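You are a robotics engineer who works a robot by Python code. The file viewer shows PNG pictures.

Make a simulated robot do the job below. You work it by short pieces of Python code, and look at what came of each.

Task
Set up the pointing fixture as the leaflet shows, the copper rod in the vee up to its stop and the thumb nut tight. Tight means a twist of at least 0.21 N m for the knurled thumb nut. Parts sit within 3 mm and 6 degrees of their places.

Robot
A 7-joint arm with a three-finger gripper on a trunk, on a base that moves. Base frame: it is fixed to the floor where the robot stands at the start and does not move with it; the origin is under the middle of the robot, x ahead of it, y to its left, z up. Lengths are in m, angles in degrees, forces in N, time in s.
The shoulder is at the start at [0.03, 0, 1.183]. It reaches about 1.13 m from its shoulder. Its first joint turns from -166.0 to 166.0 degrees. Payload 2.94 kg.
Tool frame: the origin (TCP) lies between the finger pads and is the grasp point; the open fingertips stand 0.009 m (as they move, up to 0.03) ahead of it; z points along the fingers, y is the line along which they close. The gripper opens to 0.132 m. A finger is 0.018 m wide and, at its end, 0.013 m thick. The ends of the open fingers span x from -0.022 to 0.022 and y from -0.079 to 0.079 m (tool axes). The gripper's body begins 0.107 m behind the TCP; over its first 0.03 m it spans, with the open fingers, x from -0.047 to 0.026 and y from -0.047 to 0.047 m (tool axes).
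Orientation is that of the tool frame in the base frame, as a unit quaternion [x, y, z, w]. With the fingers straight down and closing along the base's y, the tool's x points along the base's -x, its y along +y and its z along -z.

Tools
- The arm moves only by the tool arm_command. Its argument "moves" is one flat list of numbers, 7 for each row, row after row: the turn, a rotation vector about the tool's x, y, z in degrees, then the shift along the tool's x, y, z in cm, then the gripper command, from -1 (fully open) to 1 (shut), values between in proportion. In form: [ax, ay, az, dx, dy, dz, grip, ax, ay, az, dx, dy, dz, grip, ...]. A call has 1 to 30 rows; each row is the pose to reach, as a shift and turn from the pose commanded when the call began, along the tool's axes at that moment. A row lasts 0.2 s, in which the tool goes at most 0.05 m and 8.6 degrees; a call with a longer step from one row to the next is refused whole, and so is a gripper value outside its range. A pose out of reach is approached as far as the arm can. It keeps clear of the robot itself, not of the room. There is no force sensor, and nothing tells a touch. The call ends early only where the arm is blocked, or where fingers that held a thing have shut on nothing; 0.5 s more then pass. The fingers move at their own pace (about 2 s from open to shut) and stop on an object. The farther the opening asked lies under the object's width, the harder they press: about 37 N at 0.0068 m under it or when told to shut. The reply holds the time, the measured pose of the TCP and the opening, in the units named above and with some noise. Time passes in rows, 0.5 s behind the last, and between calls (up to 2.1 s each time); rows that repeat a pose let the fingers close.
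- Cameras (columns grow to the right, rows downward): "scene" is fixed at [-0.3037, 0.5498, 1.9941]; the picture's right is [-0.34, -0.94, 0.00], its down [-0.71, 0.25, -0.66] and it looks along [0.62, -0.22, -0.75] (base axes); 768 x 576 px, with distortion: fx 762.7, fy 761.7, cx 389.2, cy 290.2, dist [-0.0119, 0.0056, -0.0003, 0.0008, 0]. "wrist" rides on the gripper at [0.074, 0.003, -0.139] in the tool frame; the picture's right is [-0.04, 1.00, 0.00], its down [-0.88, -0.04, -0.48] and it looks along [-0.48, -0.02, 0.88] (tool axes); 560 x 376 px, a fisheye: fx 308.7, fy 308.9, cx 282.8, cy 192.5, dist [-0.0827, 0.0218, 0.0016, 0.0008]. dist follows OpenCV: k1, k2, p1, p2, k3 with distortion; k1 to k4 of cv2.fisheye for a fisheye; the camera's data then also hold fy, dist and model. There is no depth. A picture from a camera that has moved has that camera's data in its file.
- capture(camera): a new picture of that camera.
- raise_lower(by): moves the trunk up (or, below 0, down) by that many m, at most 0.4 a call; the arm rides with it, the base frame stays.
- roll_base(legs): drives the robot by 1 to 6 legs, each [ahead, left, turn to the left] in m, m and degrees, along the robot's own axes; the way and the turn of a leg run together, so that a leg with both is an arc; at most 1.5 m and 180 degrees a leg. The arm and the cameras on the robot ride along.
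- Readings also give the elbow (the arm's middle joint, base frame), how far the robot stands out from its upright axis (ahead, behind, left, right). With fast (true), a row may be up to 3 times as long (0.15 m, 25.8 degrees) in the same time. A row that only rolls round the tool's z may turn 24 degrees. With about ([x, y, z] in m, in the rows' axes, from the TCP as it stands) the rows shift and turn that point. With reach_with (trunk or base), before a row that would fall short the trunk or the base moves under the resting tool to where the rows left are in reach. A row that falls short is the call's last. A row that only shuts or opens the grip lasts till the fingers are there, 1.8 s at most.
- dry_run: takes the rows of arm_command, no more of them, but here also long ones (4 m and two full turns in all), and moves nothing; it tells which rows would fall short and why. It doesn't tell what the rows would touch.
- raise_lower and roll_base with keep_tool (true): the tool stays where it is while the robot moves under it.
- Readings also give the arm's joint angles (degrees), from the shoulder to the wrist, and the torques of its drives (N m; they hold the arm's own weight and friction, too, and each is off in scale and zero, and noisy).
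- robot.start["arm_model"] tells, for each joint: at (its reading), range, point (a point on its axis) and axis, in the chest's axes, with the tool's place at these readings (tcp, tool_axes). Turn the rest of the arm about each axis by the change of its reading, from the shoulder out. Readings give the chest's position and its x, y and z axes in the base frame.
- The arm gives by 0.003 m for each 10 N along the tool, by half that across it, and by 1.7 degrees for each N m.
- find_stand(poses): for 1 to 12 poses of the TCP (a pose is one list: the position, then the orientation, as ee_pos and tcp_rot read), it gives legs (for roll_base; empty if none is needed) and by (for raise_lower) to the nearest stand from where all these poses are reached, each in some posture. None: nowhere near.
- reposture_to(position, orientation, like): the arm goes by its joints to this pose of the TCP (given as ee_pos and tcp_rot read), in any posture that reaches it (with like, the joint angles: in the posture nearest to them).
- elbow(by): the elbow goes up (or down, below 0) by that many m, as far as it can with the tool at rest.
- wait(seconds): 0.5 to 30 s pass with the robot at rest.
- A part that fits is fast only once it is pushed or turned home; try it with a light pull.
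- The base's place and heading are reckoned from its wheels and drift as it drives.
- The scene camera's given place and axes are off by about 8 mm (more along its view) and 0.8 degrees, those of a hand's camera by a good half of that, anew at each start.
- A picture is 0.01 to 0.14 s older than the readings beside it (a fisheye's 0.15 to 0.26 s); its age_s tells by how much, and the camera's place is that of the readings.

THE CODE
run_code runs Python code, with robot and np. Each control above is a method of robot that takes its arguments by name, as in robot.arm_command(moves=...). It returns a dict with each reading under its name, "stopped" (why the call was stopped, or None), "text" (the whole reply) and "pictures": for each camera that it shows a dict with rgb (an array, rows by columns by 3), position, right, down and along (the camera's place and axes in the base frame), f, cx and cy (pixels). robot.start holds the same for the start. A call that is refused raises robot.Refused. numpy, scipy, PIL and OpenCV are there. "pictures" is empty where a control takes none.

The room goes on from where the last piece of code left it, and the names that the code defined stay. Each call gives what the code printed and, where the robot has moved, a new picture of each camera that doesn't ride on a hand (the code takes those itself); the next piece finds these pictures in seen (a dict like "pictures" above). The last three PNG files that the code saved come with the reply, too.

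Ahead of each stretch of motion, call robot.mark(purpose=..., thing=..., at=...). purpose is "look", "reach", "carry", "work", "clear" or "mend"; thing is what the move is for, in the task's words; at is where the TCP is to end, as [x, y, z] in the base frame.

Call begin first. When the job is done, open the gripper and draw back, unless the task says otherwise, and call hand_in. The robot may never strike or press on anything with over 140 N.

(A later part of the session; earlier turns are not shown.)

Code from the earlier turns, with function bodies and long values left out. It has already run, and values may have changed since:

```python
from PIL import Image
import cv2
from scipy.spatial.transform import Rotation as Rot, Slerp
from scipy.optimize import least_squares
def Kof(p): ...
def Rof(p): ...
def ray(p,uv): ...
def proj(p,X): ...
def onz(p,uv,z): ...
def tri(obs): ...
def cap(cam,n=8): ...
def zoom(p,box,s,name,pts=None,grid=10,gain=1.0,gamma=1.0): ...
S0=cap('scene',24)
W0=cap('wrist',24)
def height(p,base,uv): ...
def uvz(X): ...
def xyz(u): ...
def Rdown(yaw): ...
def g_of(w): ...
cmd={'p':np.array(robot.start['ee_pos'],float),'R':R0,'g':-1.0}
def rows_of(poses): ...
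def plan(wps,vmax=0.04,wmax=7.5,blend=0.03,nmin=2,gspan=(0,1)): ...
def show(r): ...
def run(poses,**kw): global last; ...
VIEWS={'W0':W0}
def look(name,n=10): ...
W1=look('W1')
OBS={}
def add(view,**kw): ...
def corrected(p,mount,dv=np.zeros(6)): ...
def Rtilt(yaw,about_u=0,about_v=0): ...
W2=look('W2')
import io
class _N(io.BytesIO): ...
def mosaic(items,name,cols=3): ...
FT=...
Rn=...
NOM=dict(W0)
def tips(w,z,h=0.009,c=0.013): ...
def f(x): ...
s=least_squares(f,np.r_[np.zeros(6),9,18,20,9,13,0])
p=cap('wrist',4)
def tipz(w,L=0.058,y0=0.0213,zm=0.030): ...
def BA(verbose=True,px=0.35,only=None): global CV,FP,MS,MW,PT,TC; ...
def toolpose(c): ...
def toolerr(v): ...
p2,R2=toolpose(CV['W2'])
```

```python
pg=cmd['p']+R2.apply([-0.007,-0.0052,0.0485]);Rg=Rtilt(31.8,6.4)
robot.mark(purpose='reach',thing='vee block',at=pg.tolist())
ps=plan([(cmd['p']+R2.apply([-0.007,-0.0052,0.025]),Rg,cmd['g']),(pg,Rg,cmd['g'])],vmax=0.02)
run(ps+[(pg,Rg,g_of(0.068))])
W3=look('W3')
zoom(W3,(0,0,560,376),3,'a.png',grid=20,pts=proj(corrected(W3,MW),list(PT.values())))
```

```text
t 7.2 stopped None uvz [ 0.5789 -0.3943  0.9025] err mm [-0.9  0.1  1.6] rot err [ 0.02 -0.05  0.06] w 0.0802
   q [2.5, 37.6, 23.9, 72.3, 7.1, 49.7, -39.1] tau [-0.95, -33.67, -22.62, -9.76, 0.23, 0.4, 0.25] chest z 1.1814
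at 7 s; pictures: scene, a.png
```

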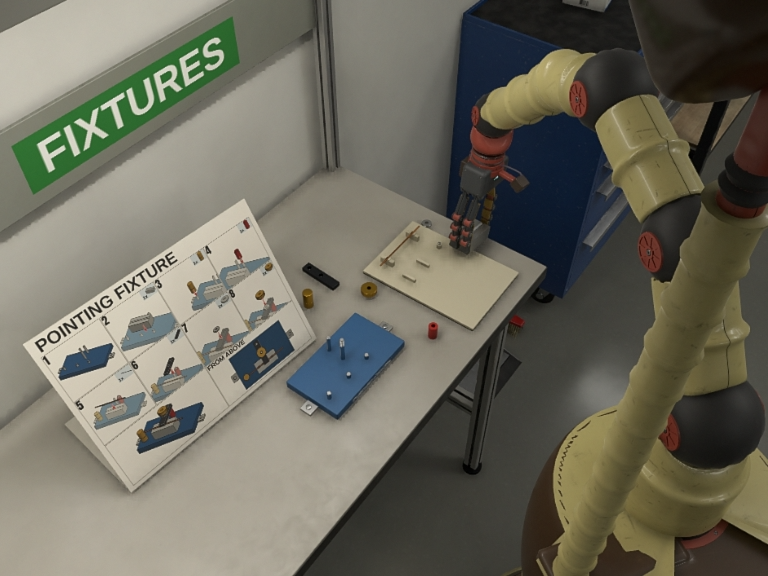

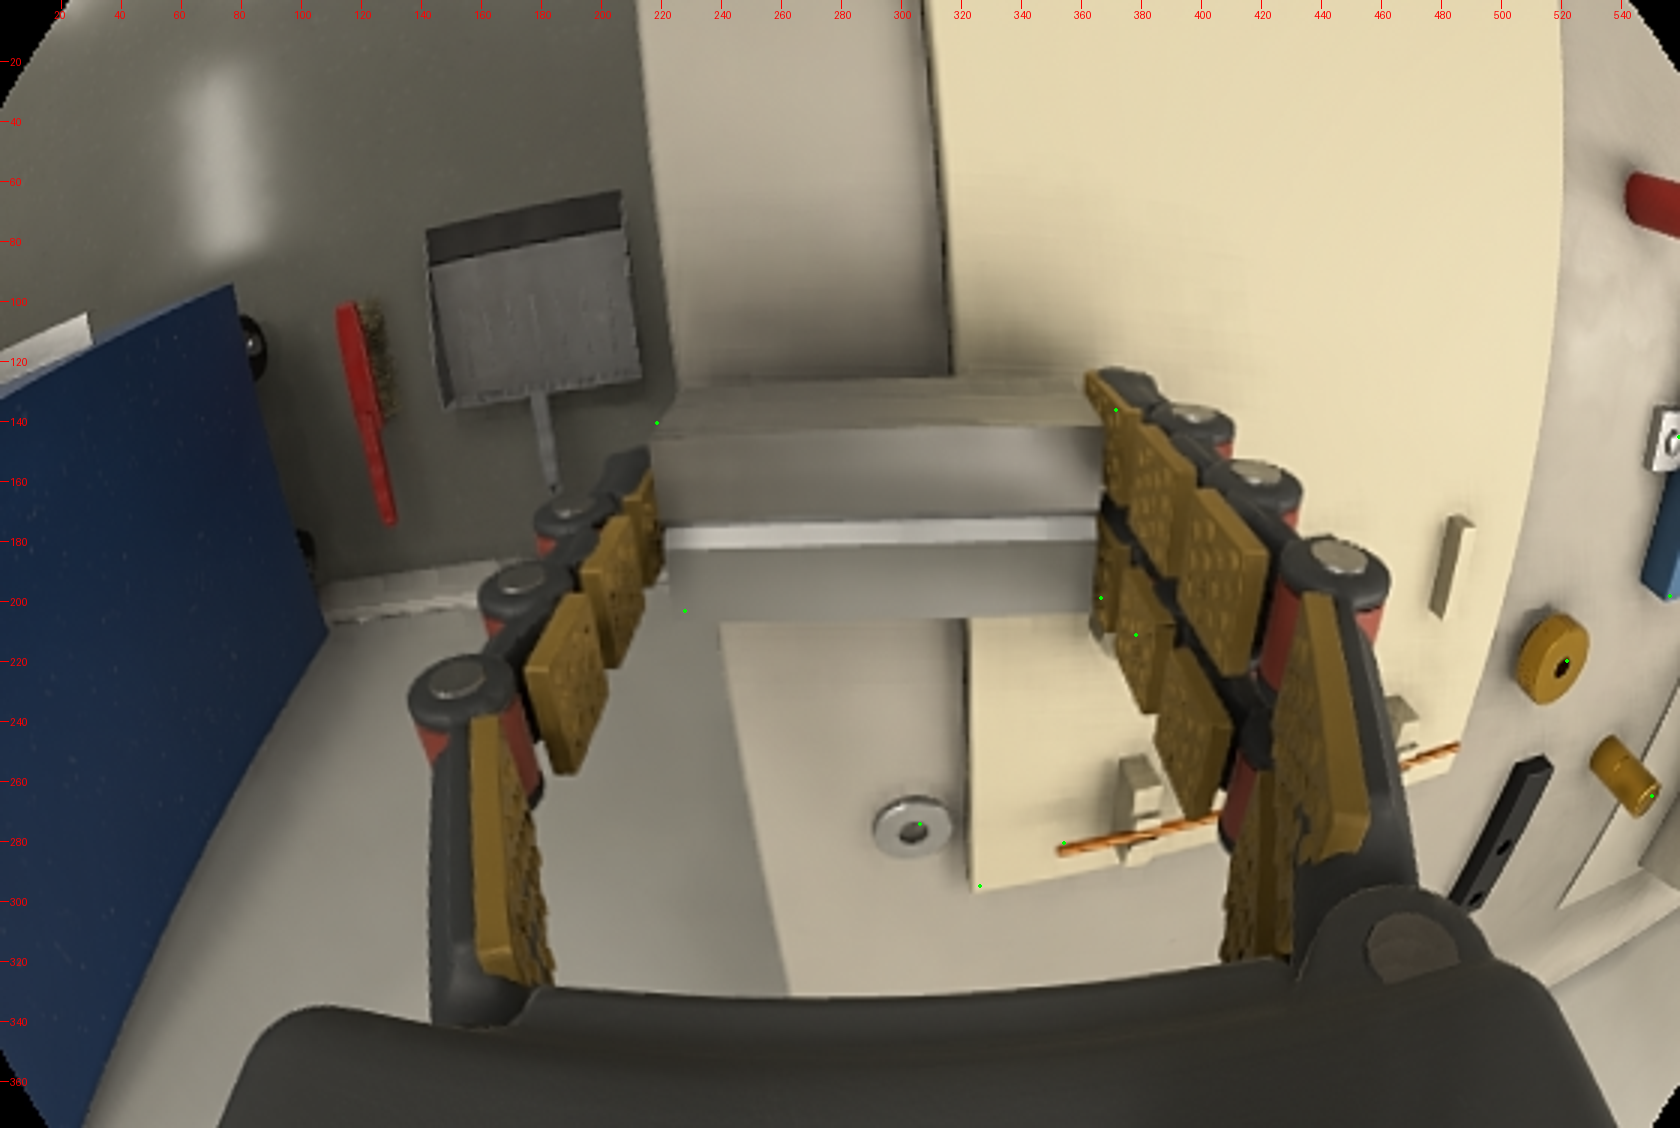

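```python
robot.mark(purpose='carry',thing='vee block',at=xyz([0.568,0.010,0.914]).tolist())
gv=cmd['g']
run(plan([(cmd['p']+xyz([0,0,0.06]),Rtilt(32,4),gv),(xyz([0.575,-0.25,1.015]),Rdown(34),gv),(xyz([0.574,-0.02,1.01]),Rdown(34),gv)],blend=0.05,vmax=0.035))
W4=look('W4')
zoom(W4,(0,0,560,376),3,'a.png',grid=20,pts=proj(corrected(W4,MW),list(PT.values())))
zoom(W3,(280,120,560,320),5,'b.png')
```

```text
t 10.6 stopped None uvz [ 0.5728 -0.0199  1.0103] err mm [-1.2  0.1  0.3] rot err [-0.01  0.36 -0.28] w 0.0802
   q [-33.6, 11.8, 28.2, 95.1, 0.0, 44.8, -0.2] tau [0.21, -27.73, -24.59, -12.51, 0.01, 0.13, 0.02] chest z 1.182
at 11 s; pictures: scene, a.png, b.png
```

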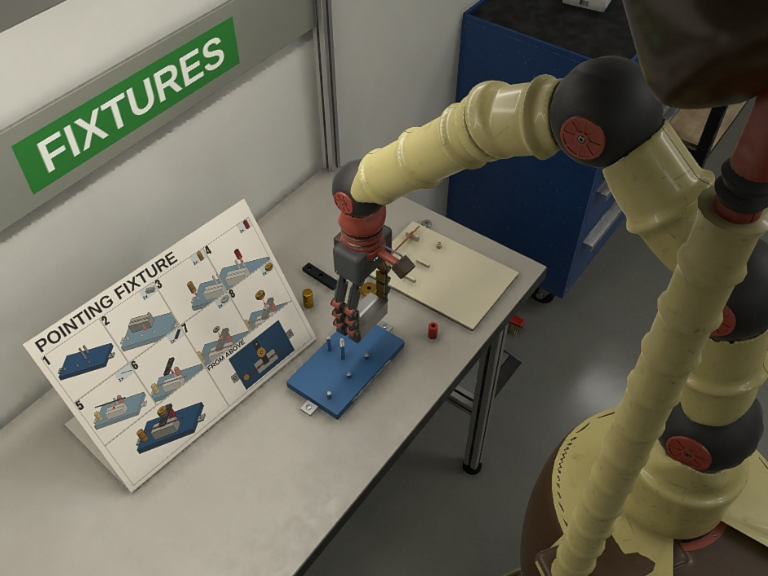

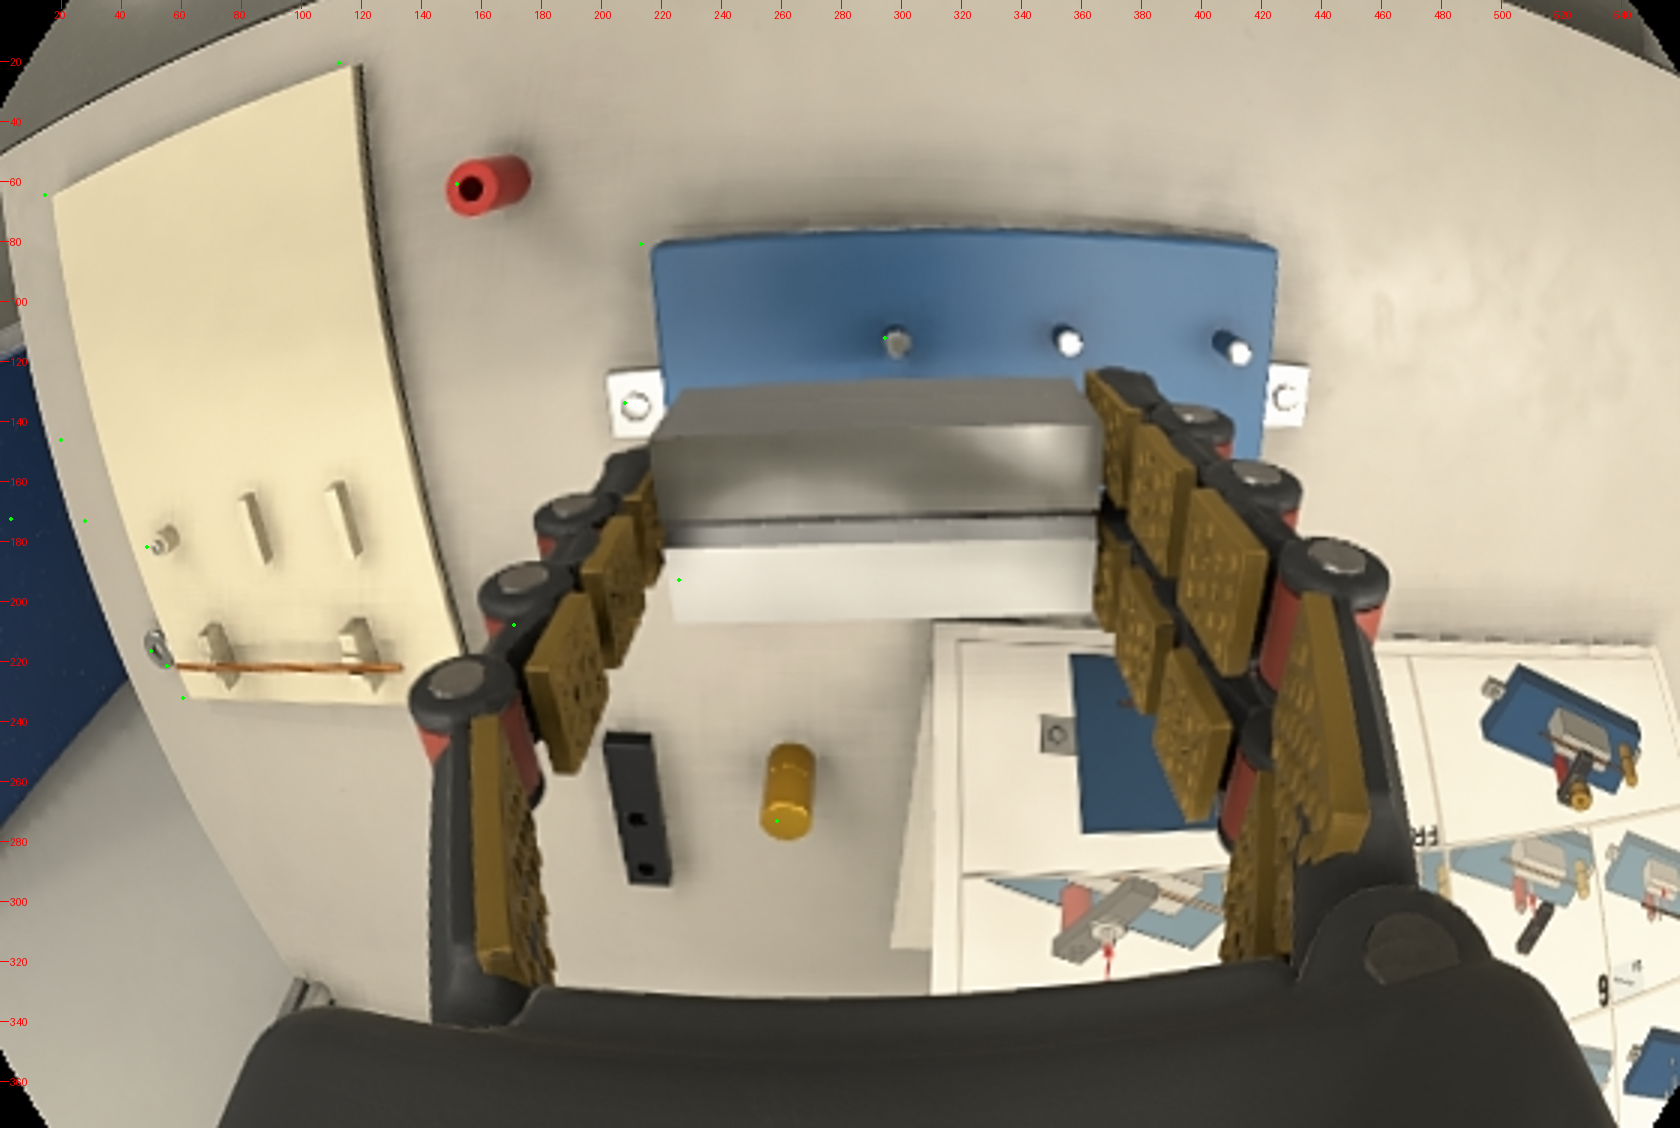

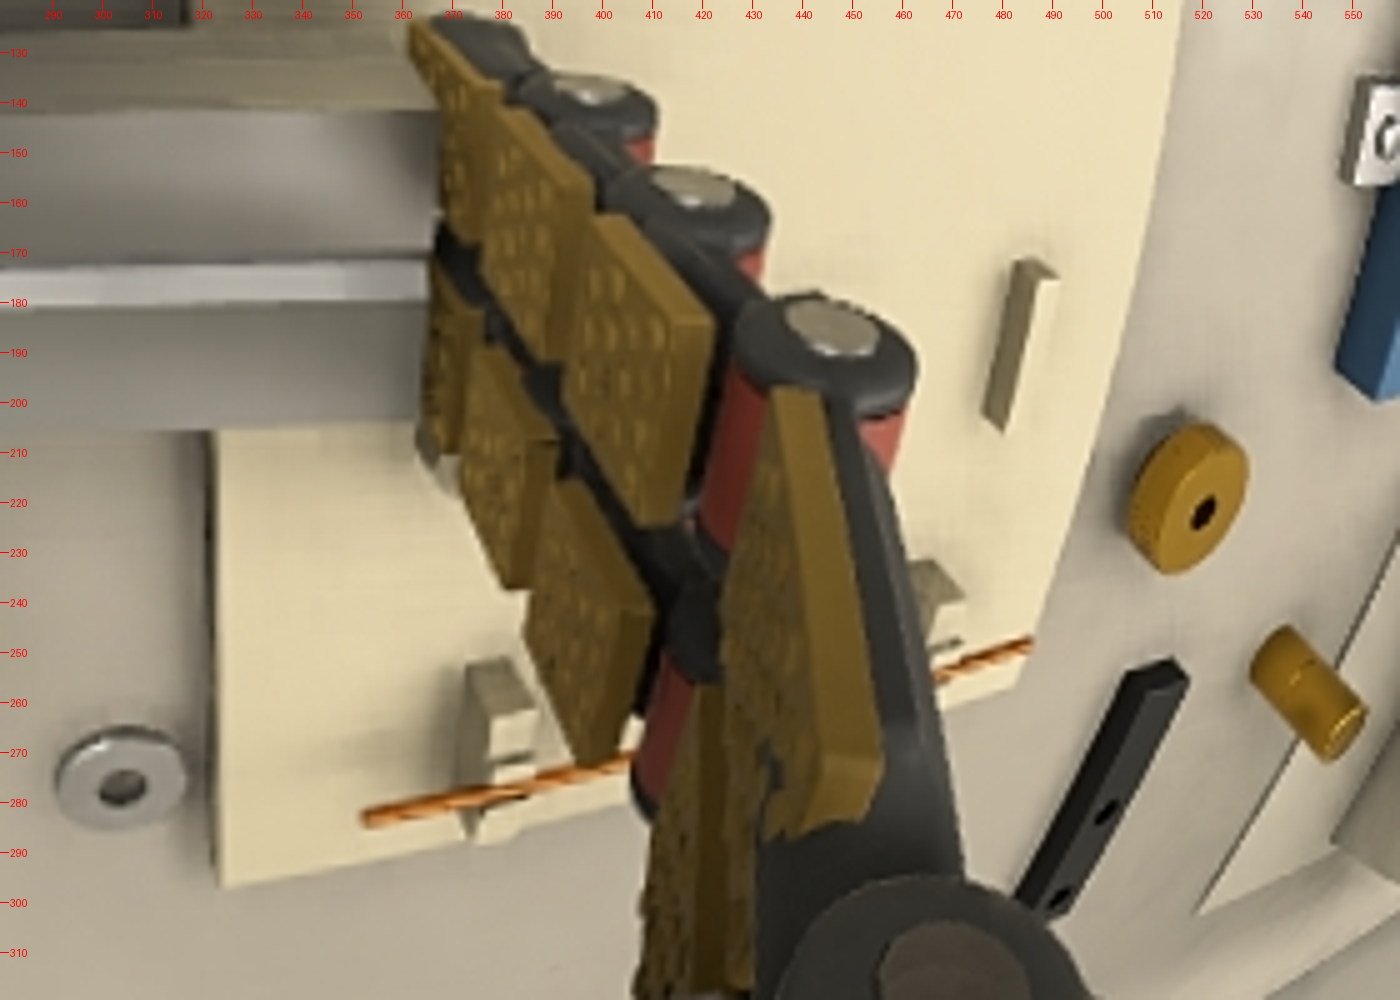

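```python
zoom(W4,(195,70,445,215),6,'a.png')
zoom(W4,(5,10,190,245),6,'b.png')
zoom(W4,(190,230,330,325),9,'c.png',gamma=0.7)
```

```text
at 11 s; pictures: a.png, b.png, c.png
```

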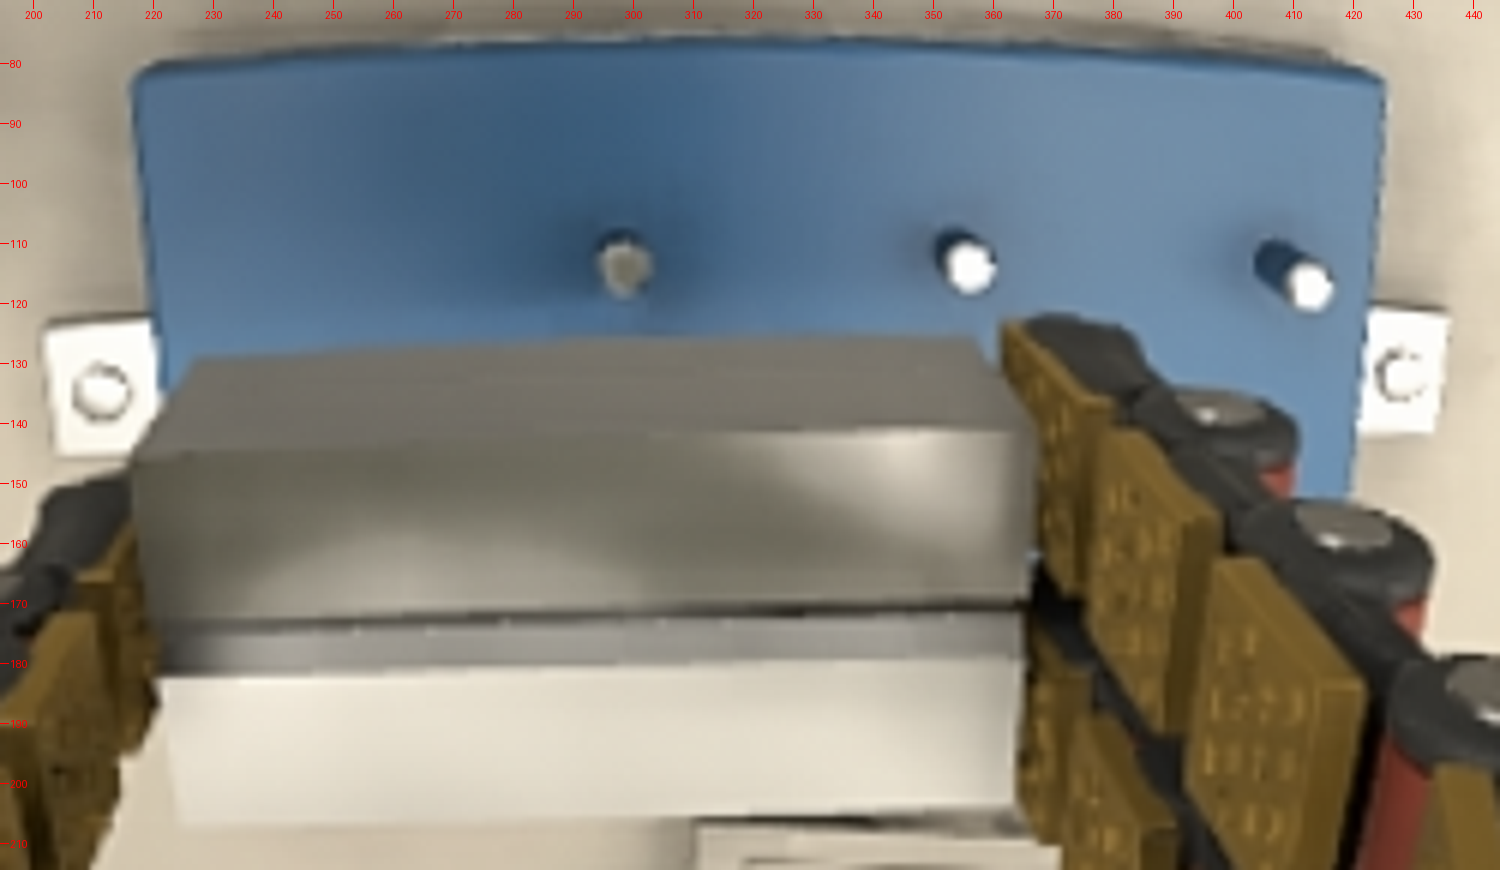

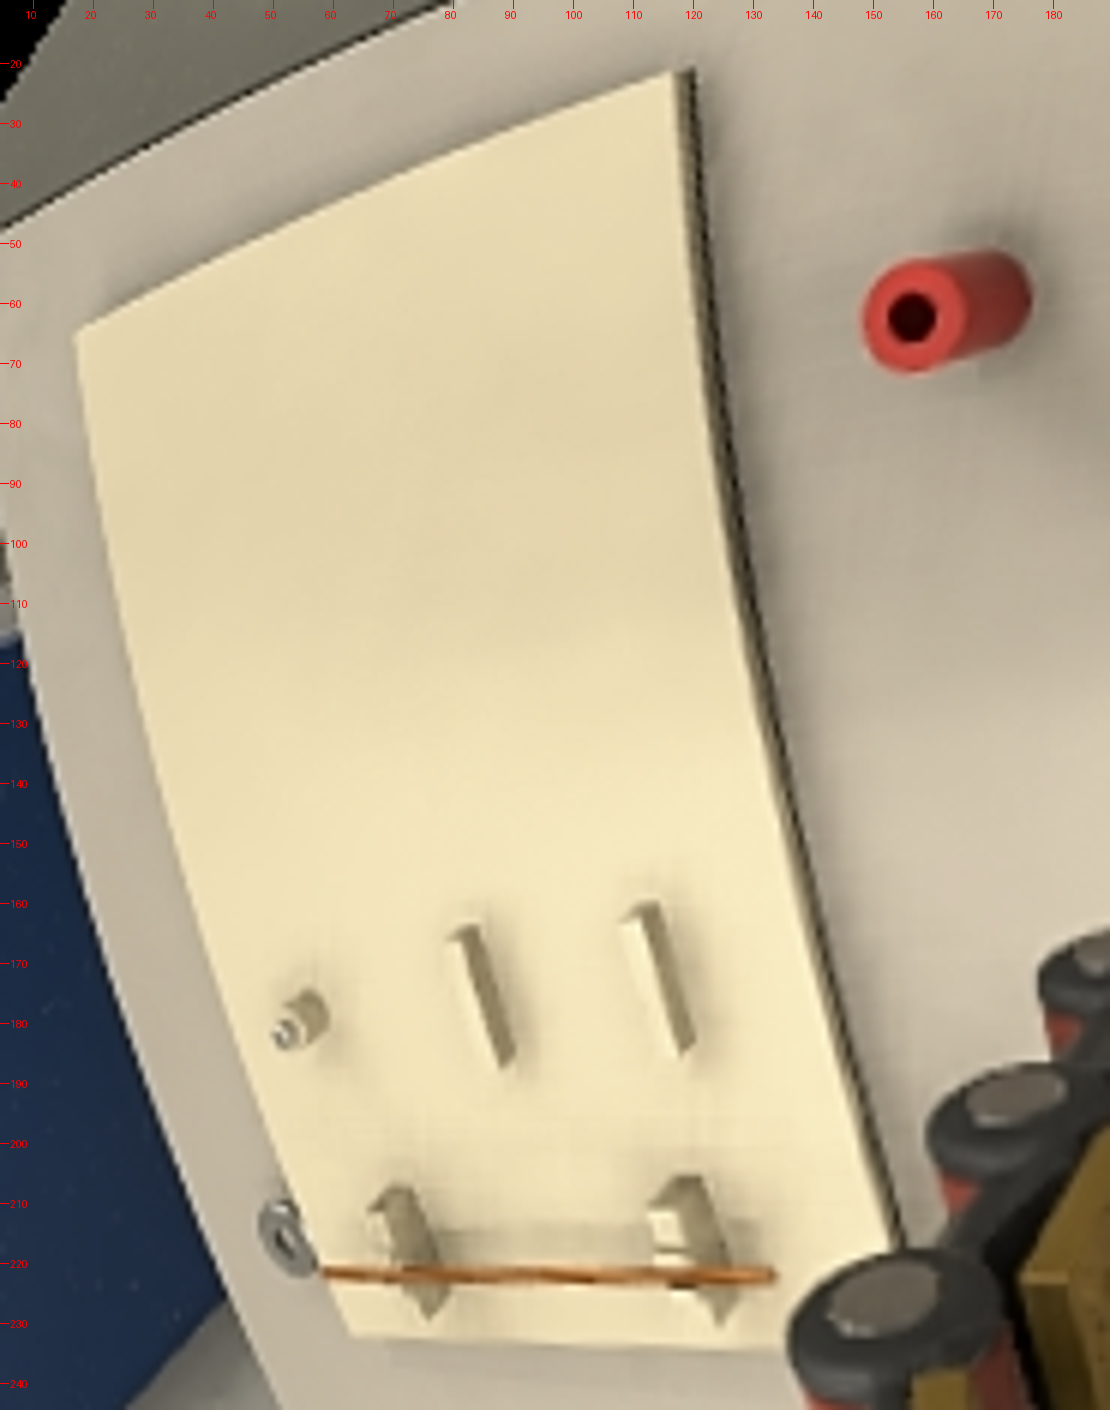

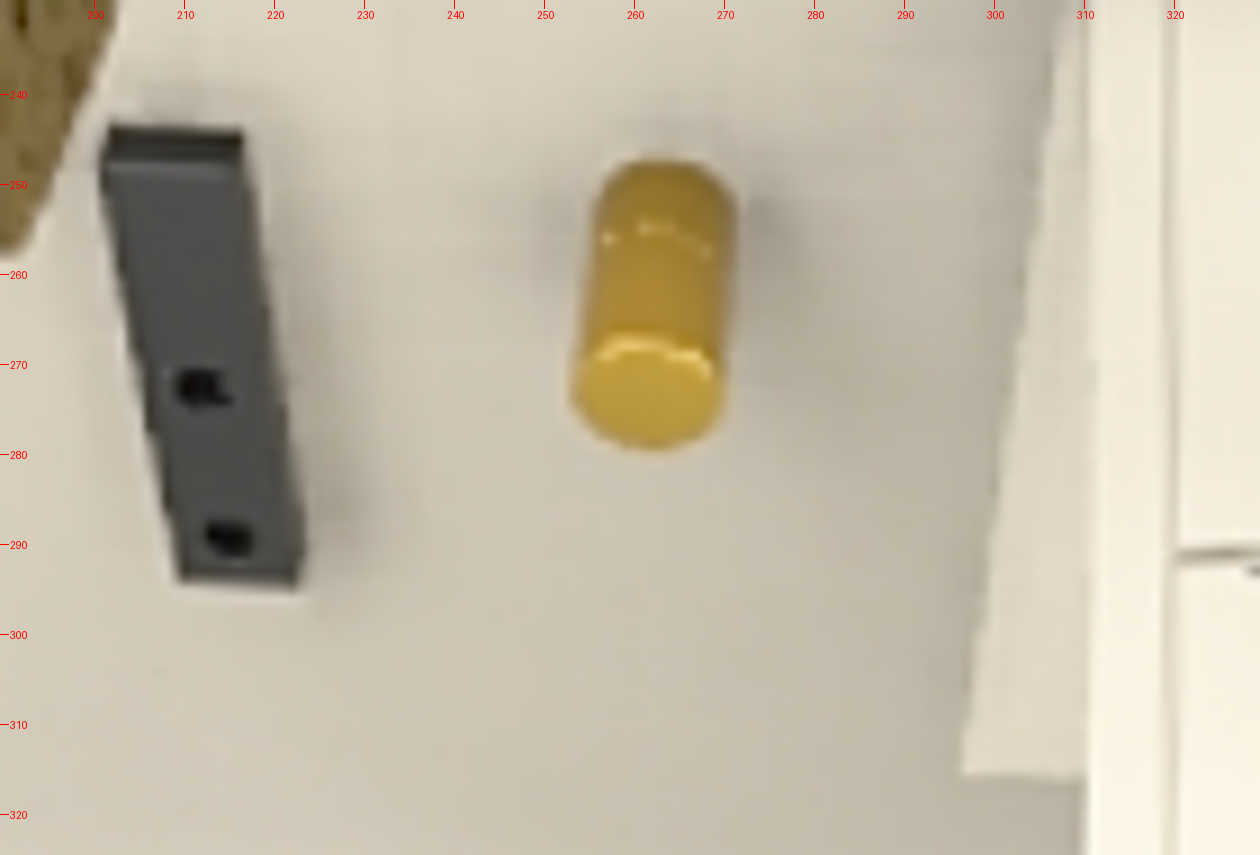

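```python
add('W3',tray_far_r=(323.6,297.4),washer=(303.9,276.9),plate_fr=(554.2,199.8),brasstop=(547.7,266.3),rodend=(351.8,283.3),nuthole=(520.1,222),rodend2=(486,248.4),sh2=(500.6,282),sh1=(491.3,299.4))
add('W4',tray_near_r=(17,64.7),tray_near_l=(116.6,21.1),tray_far_r=(62.8,232.2),redtop=(156.4,62.3),washer=(52,216.3),rodend=(57.8,221.4),rodend2=(133.7,222),peg=(51.6,181.8),plate_nr=(216.6,82),plate_nl=(425,82.6),
    screwR=(211.3,135.2),screwL=(428.5,132),dowRtop=(298.6,114),dowLtop=(356.2,114.1),stoptop=(412.7,117.3),brasstop=(261.4,273.4),sh2=(211.8,272.7),sh1=(214.8,289.2))
add('S0',plate_nl=(336.6,414.5),screwL=(308.1,406.3),dowLtop=(348.1,373.3),stoptop=(328.4,392.3),sh1=(309,267),sh2=(320.3,274.4),rodend2=(379.8,265.2))
BA()
for v in ['W0','W1','W2','W3','W4']: toolerr(v)
def blockpts(x):
    L,Wd,Hh=x[6:9]*.001;R=Rot.from_rotvec(x[3:6],degrees=True)
    return R.apply([[Wd/2,-L/2,0],[Wd/2,L/2,0],[-Wd/2,L/2,0],[-Wd/2,-L/2,0],[Wd/2,-L/2,Hh],[Wd/2,L/2,Hh]])+x[:3]*.001
bu=[(215.8,146),(367.3,141.2),(363.6,203.3),(224.2,207),(226.7,128.9),(356.8,125.5)]
s=least_squares(lambda x:np.r_[((proj(TC,blockpts(x))-bu)/.4).ravel(),(x[6]-80)/.7],[0,0,7,0,0,0,80,38,30]);print(s.x,np.sqrt(np.diag(np.linalg.inv(s.jac.T@s.jac))),s.fun)
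```

```text
rms px 0.18486532810277478 MW [-4.1236  4.0398  1.3208] [-0.3494 -0.4914 -0.2084] sd [0.4109 0.5343 0.5564] [0.1642 0.1224 0.0444] 
MS [ -3.8314  -0.0486 -11.2286] [-0.0737  0.4078  0.1496] FP [0.059  0.021  0.0299] 0.00018700927153495505
W0 [-0.9  0.4  0.5] [0.11 0.   0.02]
W1 [ 1.2  0.6 -1.2] [-0.04 -0.15 -0.  ]
W2 [ 0.9 -0.4  0.4] [-0.01  0.02 -0.06]
W3 [-1.2  0.1 -0.5] [0.05 0.13 0.02]
W4 [ 0.1 -0.8  0.6] [-0.1  -0.09  0.07]
tablecorner [ 0.4184 -0.4269  0.8558] [1.2 0.7 2. ] {'S0': (-0.0, -0.0), 'W0': (-0.0, -0.0)}
tray_near_r [ 0.455  -0.3721  0.863 ] [0.7 0.6 1.3] {'S0': (-0.3, -0.1), 'W0': (0.4, -0.2), 'W1': (-0.4, -0.1), 'W4': (0.0, -0.1)}
tray_near_l [ 0.4533 -0.1932  0.8632] [0.7 0.7 1.2] {'S0': (0.2, 0.0), 'W0': (0.3, -0.6), 'W1': (-0.2, 0.2), 'W4': (-0.1, 0.2)}
tray_far_r [ 0.7147 -0.3699  0.8639] [1.1 0.8 1.3] {'S0': (0.1, 0.0), 'W0': (-0.4, 0.2), 'W1': (0.1, 0.2), 'W2': (-0.1, -0.1), 'W3': (0.2, -0.1), 'W4': (0.1, -0.0)}
redtop [ 0.5086 -0.1392  0.8865] [0.7 0.7 1.1] {'S0': (0.1, 0.3), 'W0': (-0.3, 0.0), 'W1': (0.0, 0.1), 'W2': (0.1, 0.3), 'W4': (-0.1, -0.2)}
nuthole [ 0.6695 -0.1533  0.873 ] [0.8 1.  1.2] {'S0': (0.2, 0.3), 'W0': (-0.0, 0.1), 'W2': (0.2, 0.1), 'W3': (-0.1, 0.0)}
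washer [ 0.6891 -0.3861  0.8596] [1.1 0.7 1.3] {'S0': (0.0, 0.1), 'W0': (0.4, 0.7), 'W1': (0.1, -0.1), 'W2': (-0.1, -0.1), 'W3': (-0.0, -0.1), 'W4': (0.0, 0.1)}
plate_nr [ 0.5374 -0.0867  0.8722] [0.7 0.8 1.2] {'S0': (0.2, -0.3), 'W0': (0.0, -0.2), 'W1': (-0.2, -0.2), 'W2': (0.1, 0.1), 'W4': (0.2, 0.1)}
plate_fr [ 0.6533 -0.0868  0.8731] [0.8 1.1 1.2] {'S0': (-0.2, 0.0), 'W0': (0.0, 0.3), 'W1': (-0.1, -0.4), 'W2': (0.1, -0.3), 'W3': (0.1, 0.3)}
brasstop [ 0.7474 -0.06    0.8932] [0.9 1.1 1.2] {'S0': (-0.2, -0.2), 'W0': (0.0, -0.4), 'W1': (-0.3, 0.1), 'W2': (-0.1, 0.0), 'W3': (0.4, 0.1), 'W4': (-0.0, -0.2)}
rodend [ 0.6843 -0.3511  0.8805] [0.9 0.7 1.2] {'S0': (0.0, -0.1), 'W0': (0.2, -0.1), 'W1': (-0.1, 0.1), 'W2': (0.1, -0.1), 'W3': (-0.1, -0.0), 'W4': (-0.0, 0.1)}
v2 [ 0.5595 -0.4316  0.8881] [0.9 0.6 1.6] {'W1': (0.5, 0.1), 'S0': (-0.0, -0.2), 'W0': (-0.4, 0.0), 'W2': (-0.1, -0.1)}
v1 [ 0.597  -0.4326  0.8884] [1.  0.6 1.6] {'W1': (-0.1, -0.2), 'S0': (0.1, -0.0), 'W0': (-0.1, -0.2), 'W2': (0.1, 0.2)}
v3 [ 0.5626 -0.3525  0.8975] [0.7 0.6 1.3] {'W1': (-0.3, -0.0), 'S0': (-0.0, 0.1), 'W2': (0.2, 0.0)}
v4 [ 0.6008 -0.3535  0.8966] [0.8 0.7 1.3] {'W1': (0.6, 0.0), 'S0': (0.1, -0.1), 'W2': (-0.3, 0.0)}
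dowRtop [ 0.5701 -0.0135  0.884 ] [0.8 1.  1.3] {'W1': (0.0, 0.1), 'S0': (0.0, 0.2), 'W0': (0.1, -0.1), 'W4': (-0.1, 0.0)}
screwR [ 0.5915 -0.0998  0.8637] [0.8 0.9 1.2] {'W1': (0.2, 0.2), 'S0': (-0.1, -0.1), 'W0': (-0.2, 0.6), 'W2': (-0.1, -0.2), 'W4': (0.1, -0.2)}
peg [ 0.6243 -0.3363  0.8766] [0.8 0.7 1.2] {'W1': (0.1, -0.0), 'S0': (-0.0, 0.2), 'W2': (-0.1, 0.0), 'W4': (-0.1, 0.0)}
rodend2 [ 0.6833 -0.2098  0.8804] [0.8 0.9 1.1] {'W3': (-0.0, -0.2), 'W4': (-0.0, 0.2), 'S0': (-0.0, -0.0)}
sh2 [ 0.7729 -0.1293  0.8659] [1.  1.1 1.3] {'W3': (-0.0, 0.1), 'W4': (0.1, 0.0), 'S0': (0.1, 0.1)}
sh1 [ 0.8047 -0.1315  0.8663] [1.1 1.2 1.4] {'W3': (-0.0, -0.2), 'W4': (-0.0, 0.2), 'S0': (0.0, -0.0)}
plate_nl [0.5388 0.1125 0.872 ] [0.9 1.2 1.5] {'W4': (-0.0, -0.0), 'S0': (-0.0, -0.0)}
screwL [0.5928 0.1251 0.8641] [0.9 1.3 1.6] {'W4': (0.0, 0.0), 'S0': (0.0, 0.0)}
dowLtop [0.5708 0.0388 0.8837] [0.8 1.1 1.6] {'W4': (-0.0, -0.1), 'S0': (-0.2, -0.1)}
stoptop [0.5711 0.0934 0.889 ] [0.9 1.2 1.5] {'W4': (-0.0, -0.0), 'S0': (-0.0, -0.0)}
W0 true-cmd mm [-0.5   1.88 -0.76] deg [0.07 0.05 0.04]
W1 true-cmd mm [-0.81  2.43 -0.51] deg [-0.1  -0.06 -0.11]
W2 true-cmd mm [-0.5   1.24 -0.35] deg [ 0.02 -0.01  0.12]
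W3 true-cmd mm [-1.34  0.85  0.72] deg [0.1  0.21 0.12]
W4 true-cmd mm [-0.7  -0.56  0.1 ] deg [-0.15  0.44 -0.12]
[-1.6952 -0.4046  9.1707 -1.2387 -0.6086 -0.1806 80.     37.4247 30.4588] [0.6715 0.158  1.3727 0.4394 0.5265 0.2183 0.7    0.4381 0.8221] [-0.8017 -0.4422  1.1771  0.1497 -0.959   0.0754  0.5344 -0.2563  0.3863  0.9733 -0.3394 -0.4904  0.    ]
at 11 s; pictures: none, as the robot has not moved
```

```python
from scipy.ndimage import map_coordinates, gaussian_filter
def seg(a,b,n=20,t0=0.06,t1=0.94):
    a=np.array(a,float);b=np.array(b,float);t=np.linspace(t0,t1,n)[:,None];d=(b-a)/np.linalg.norm(b-a)
    return np.c_[a+(b-a)*t,np.tile(d,(n,1))]
def arc(c,r,a0=0,a1=360,n=24,ex=(1,0,0),ey=(0,1,0)):
    t=np.radians(np.linspace(a0,a1,n,endpoint=(a1-a0)<360))[:,None];ex=np.array(ex,float);ey=np.array(ey,float)
    return np.c_[np.array(c)+r*(np.cos(t)*ex+np.sin(t)*ey),-np.sin(t)*ex+np.cos(t)*ey]
def findedges(rgb,uv,nr,rng,thr=4):
    ss=np.arange(-rng-1,rng+1.01,0.1);P=uv[:,None,:]+nr[:,None,:]*ss[None,:,None]
    prof=np.stack([map_coordinates(rgb[:,:,c],[P[...,1],P[...,0]],order=3,mode='nearest') for c in range(3)],-1)
    g=np.linalg.norm(prof[:,14:]-prof[:,:-14],axis=-1)/1.4/1.73;s2=ss[7:-7]
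    k=np.argmax(g,1);ok=(k>0)&(k<len(s2)-1)&(g.max(1)>thr)
    return uv+nr*s2[k][:,None],ok
def edgefit(model,x0,prior=None,rngs=(2.5,1.5,1.2),sig=0.4,thr=4,quiet=False):
    """model(x) -> list of (camera, rgb, samples[N,6])"""
    x=np.array(x0,float)
    for rng in rngs:
        T=[]
        for c,rgb,S in model(x):
            uv=proj(c,S[:,:3]);t=proj(c,S[:,:3]+S[:,3:]*1e-4)-uv;t/=np.linalg.norm(t,axis=1)[:,None];nr=np.c_[-t[:,1],t[:,0]]
            e,ok=findedges(rgb,uv,nr,rng,thr);ok&=(uv[:,0]>3)&(uv[:,1]>3)&(uv[:,0]<rgb.shape[1]-4)&(uv[:,1]<rgb.shape[0]-4);T.append((e,nr,ok))
        def f(x):
            r=[(((proj(c,S[:,:3])-e)*nr).sum(1)/sig)[ok] for (c,rgb,S),(e,nr,ok) in zip(model(x),T)]
            if prior: r.append(np.ravel(prior(x)))
            return np.concatenate(r)
        s=least_squares(f,x,loss='cauchy',f_scale=1.0,diff_step=None);x=s.x
    sd=np.sqrt(np.abs(np.diag(np.linalg.pinv(s.jac.T@s.jac))));N=sum(t[2].sum() for t in T)
    if not quiet: print('fit',np.round(x,2),'sd',np.round(sd,2),'n',N,'med px',np.round(np.median(np.abs(s.fun[:N]))*sig,2))
    return x
def mpts(model,x,i=0):
    c,rgb,S=model(x)[i];return proj(c,S[:,:3])
def blockmodel(view):
    def m(x):
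        P=blockpts(x)
        return [(TC,view['rgb'],np.r_[seg(P[0],P[1],30),seg(P[4],P[5],30),seg(P[3],P[2],24,.05,.55),seg(P[0],P[4],8,.2,.85),seg(P[1],P[5],8,.2,.85),seg(P[0],P[3],14),seg(P[1],P[2],14)])]
    return m
xb=edgefit(blockmodel(W4),s.x,lambda x:[(x[6]-79.7)/.3],thr=2)
zoom(W4,(200,115,385,215),8,'a.png',pts=mpts(blockmodel(W4),xb))
Rb=Rot.from_rotvec(xb[3:6],degrees=True);print('bottom centre',xb[:3]+Rb.apply([0,0,xb[8]]))
```

```text
fit [-1.47 -0.41  8.48 -1.42 -0.7  -0.21 79.7  37.55 30.4 ] sd [0.3  0.14 0.61 0.57 0.44 0.21 0.3  0.24 0.82] n 125 med px 0.2
bottom centre [-1.8435  0.3475 38.8752]
at 11 s; pictures: a.png
```

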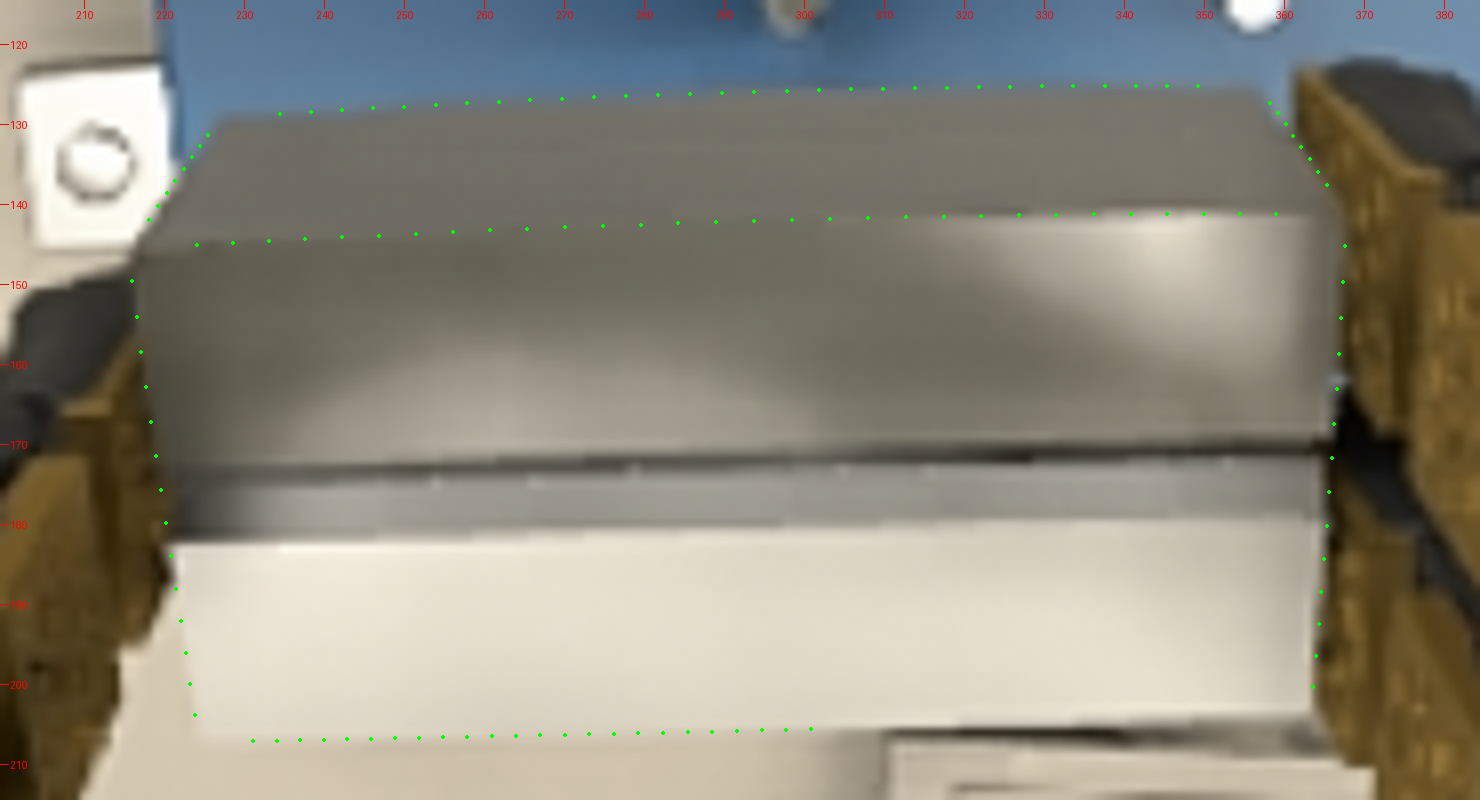

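```python
def aim(view,ptool,Rpart,Xw,Rw):
    """command pose that puts the tool point ptool at Xw and the part's axes at Rw, given the tool's offset seen in view"""
    p,R=toolpose(CV[view]);c=VIEWS[view]['cmd'];Rt=Rw*Rpart.inv()
    return np.array(Xw)-Rt.apply(ptool)-(p-c['p']),(R*c['R'].inv()).inv()*Rt
bc=np.array([-.00185,.00033,.039]);Rb=Rot.from_rotvec([-.9,-.4,-.15],degrees=True)
ph,Rh=aim('W4',bc,Rb,xyz([0.5704,0.01265,0.8895]),Rdown(33.52))
run(plan([(ph+xyz([-.002,0,0.045]),Rh,gv),(ph,Rh,gv)],vmax=0.025))
W5=look('W5')
zoom(W5,(0,0,560,376),3,'a.png',grid=20,pts=proj(corrected(W5,MW),list(PT.values())))
```

```text
t 12.2 stopped None uvz [0.5677 0.0132 0.9282] err mm [-1.8 -0.3 -0.2] rot err [-0.02  0.27  0.12] w 0.0802
   q [-37.6, 16.9, 32.5, 94.6, -1.3, 35.9, 5.2] tau [-0.91, -29.34, -23.65, -10.29, -0.13, -0.07, 0.12] chest z 1.182
at 12 s; pictures: scene, a.png
```

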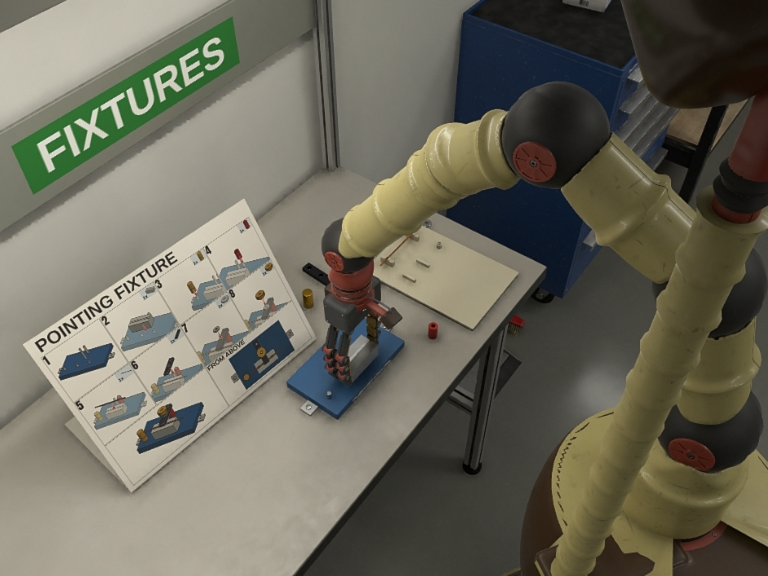

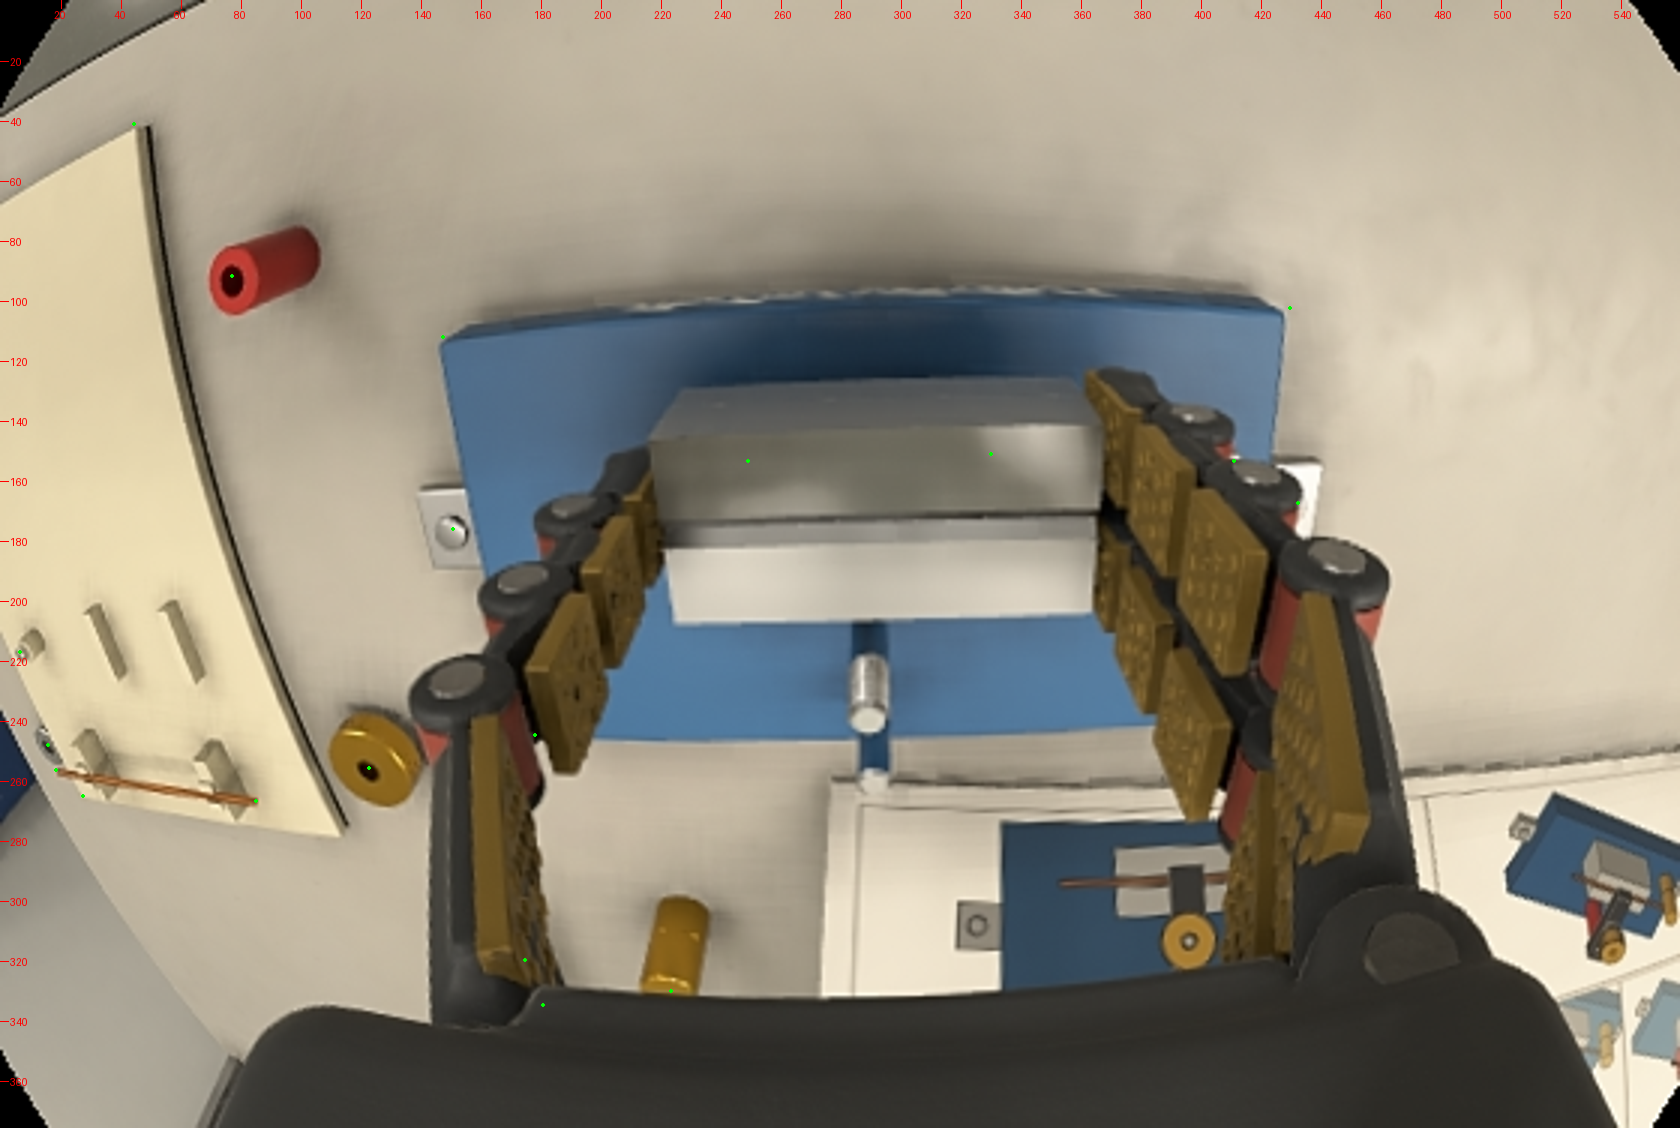

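```python
def patches(view,d,name,h=12,s=12,cols=5,**kw):
    items=[(view,(int(u)-h,int(v)-h,int(u)+h,int(v)+h),s,dict(grid=5,pts=[(u,v)],**kw)) for u,v in d.values()]
    mosaic(items,name,cols);print(list(d))
d5=dict(plate_nr=(146,113.7),plate_nl=(427.3,104),screwR=(150,177.3),redtop=(77,93),tray_near_l=(44.8,42),nuthole=(122.6,256.2),rodend2=(85,267),rodend=(18.3,256.8),studtop=(289,239),heeltop=(290.4,260.5),tray_far_l=(112.3,278.6),washer=(15.7,248.3),peg=(6.5,217.5),leafscrew=(325,308),leafcorner=(333,273.6))
patches(W5,d5,'a.png')
```

```text
['plate_nr', 'plate_nl', 'screwR', 'redtop', 'tray_near_l', 'nuthole', 'rodend2', 'rodend', 'studtop', 'heeltop', 'tray_far_l', 'washer', 'peg', 'leafscrew', 'leafcorner']
at 12 s; pictures: a.png
```

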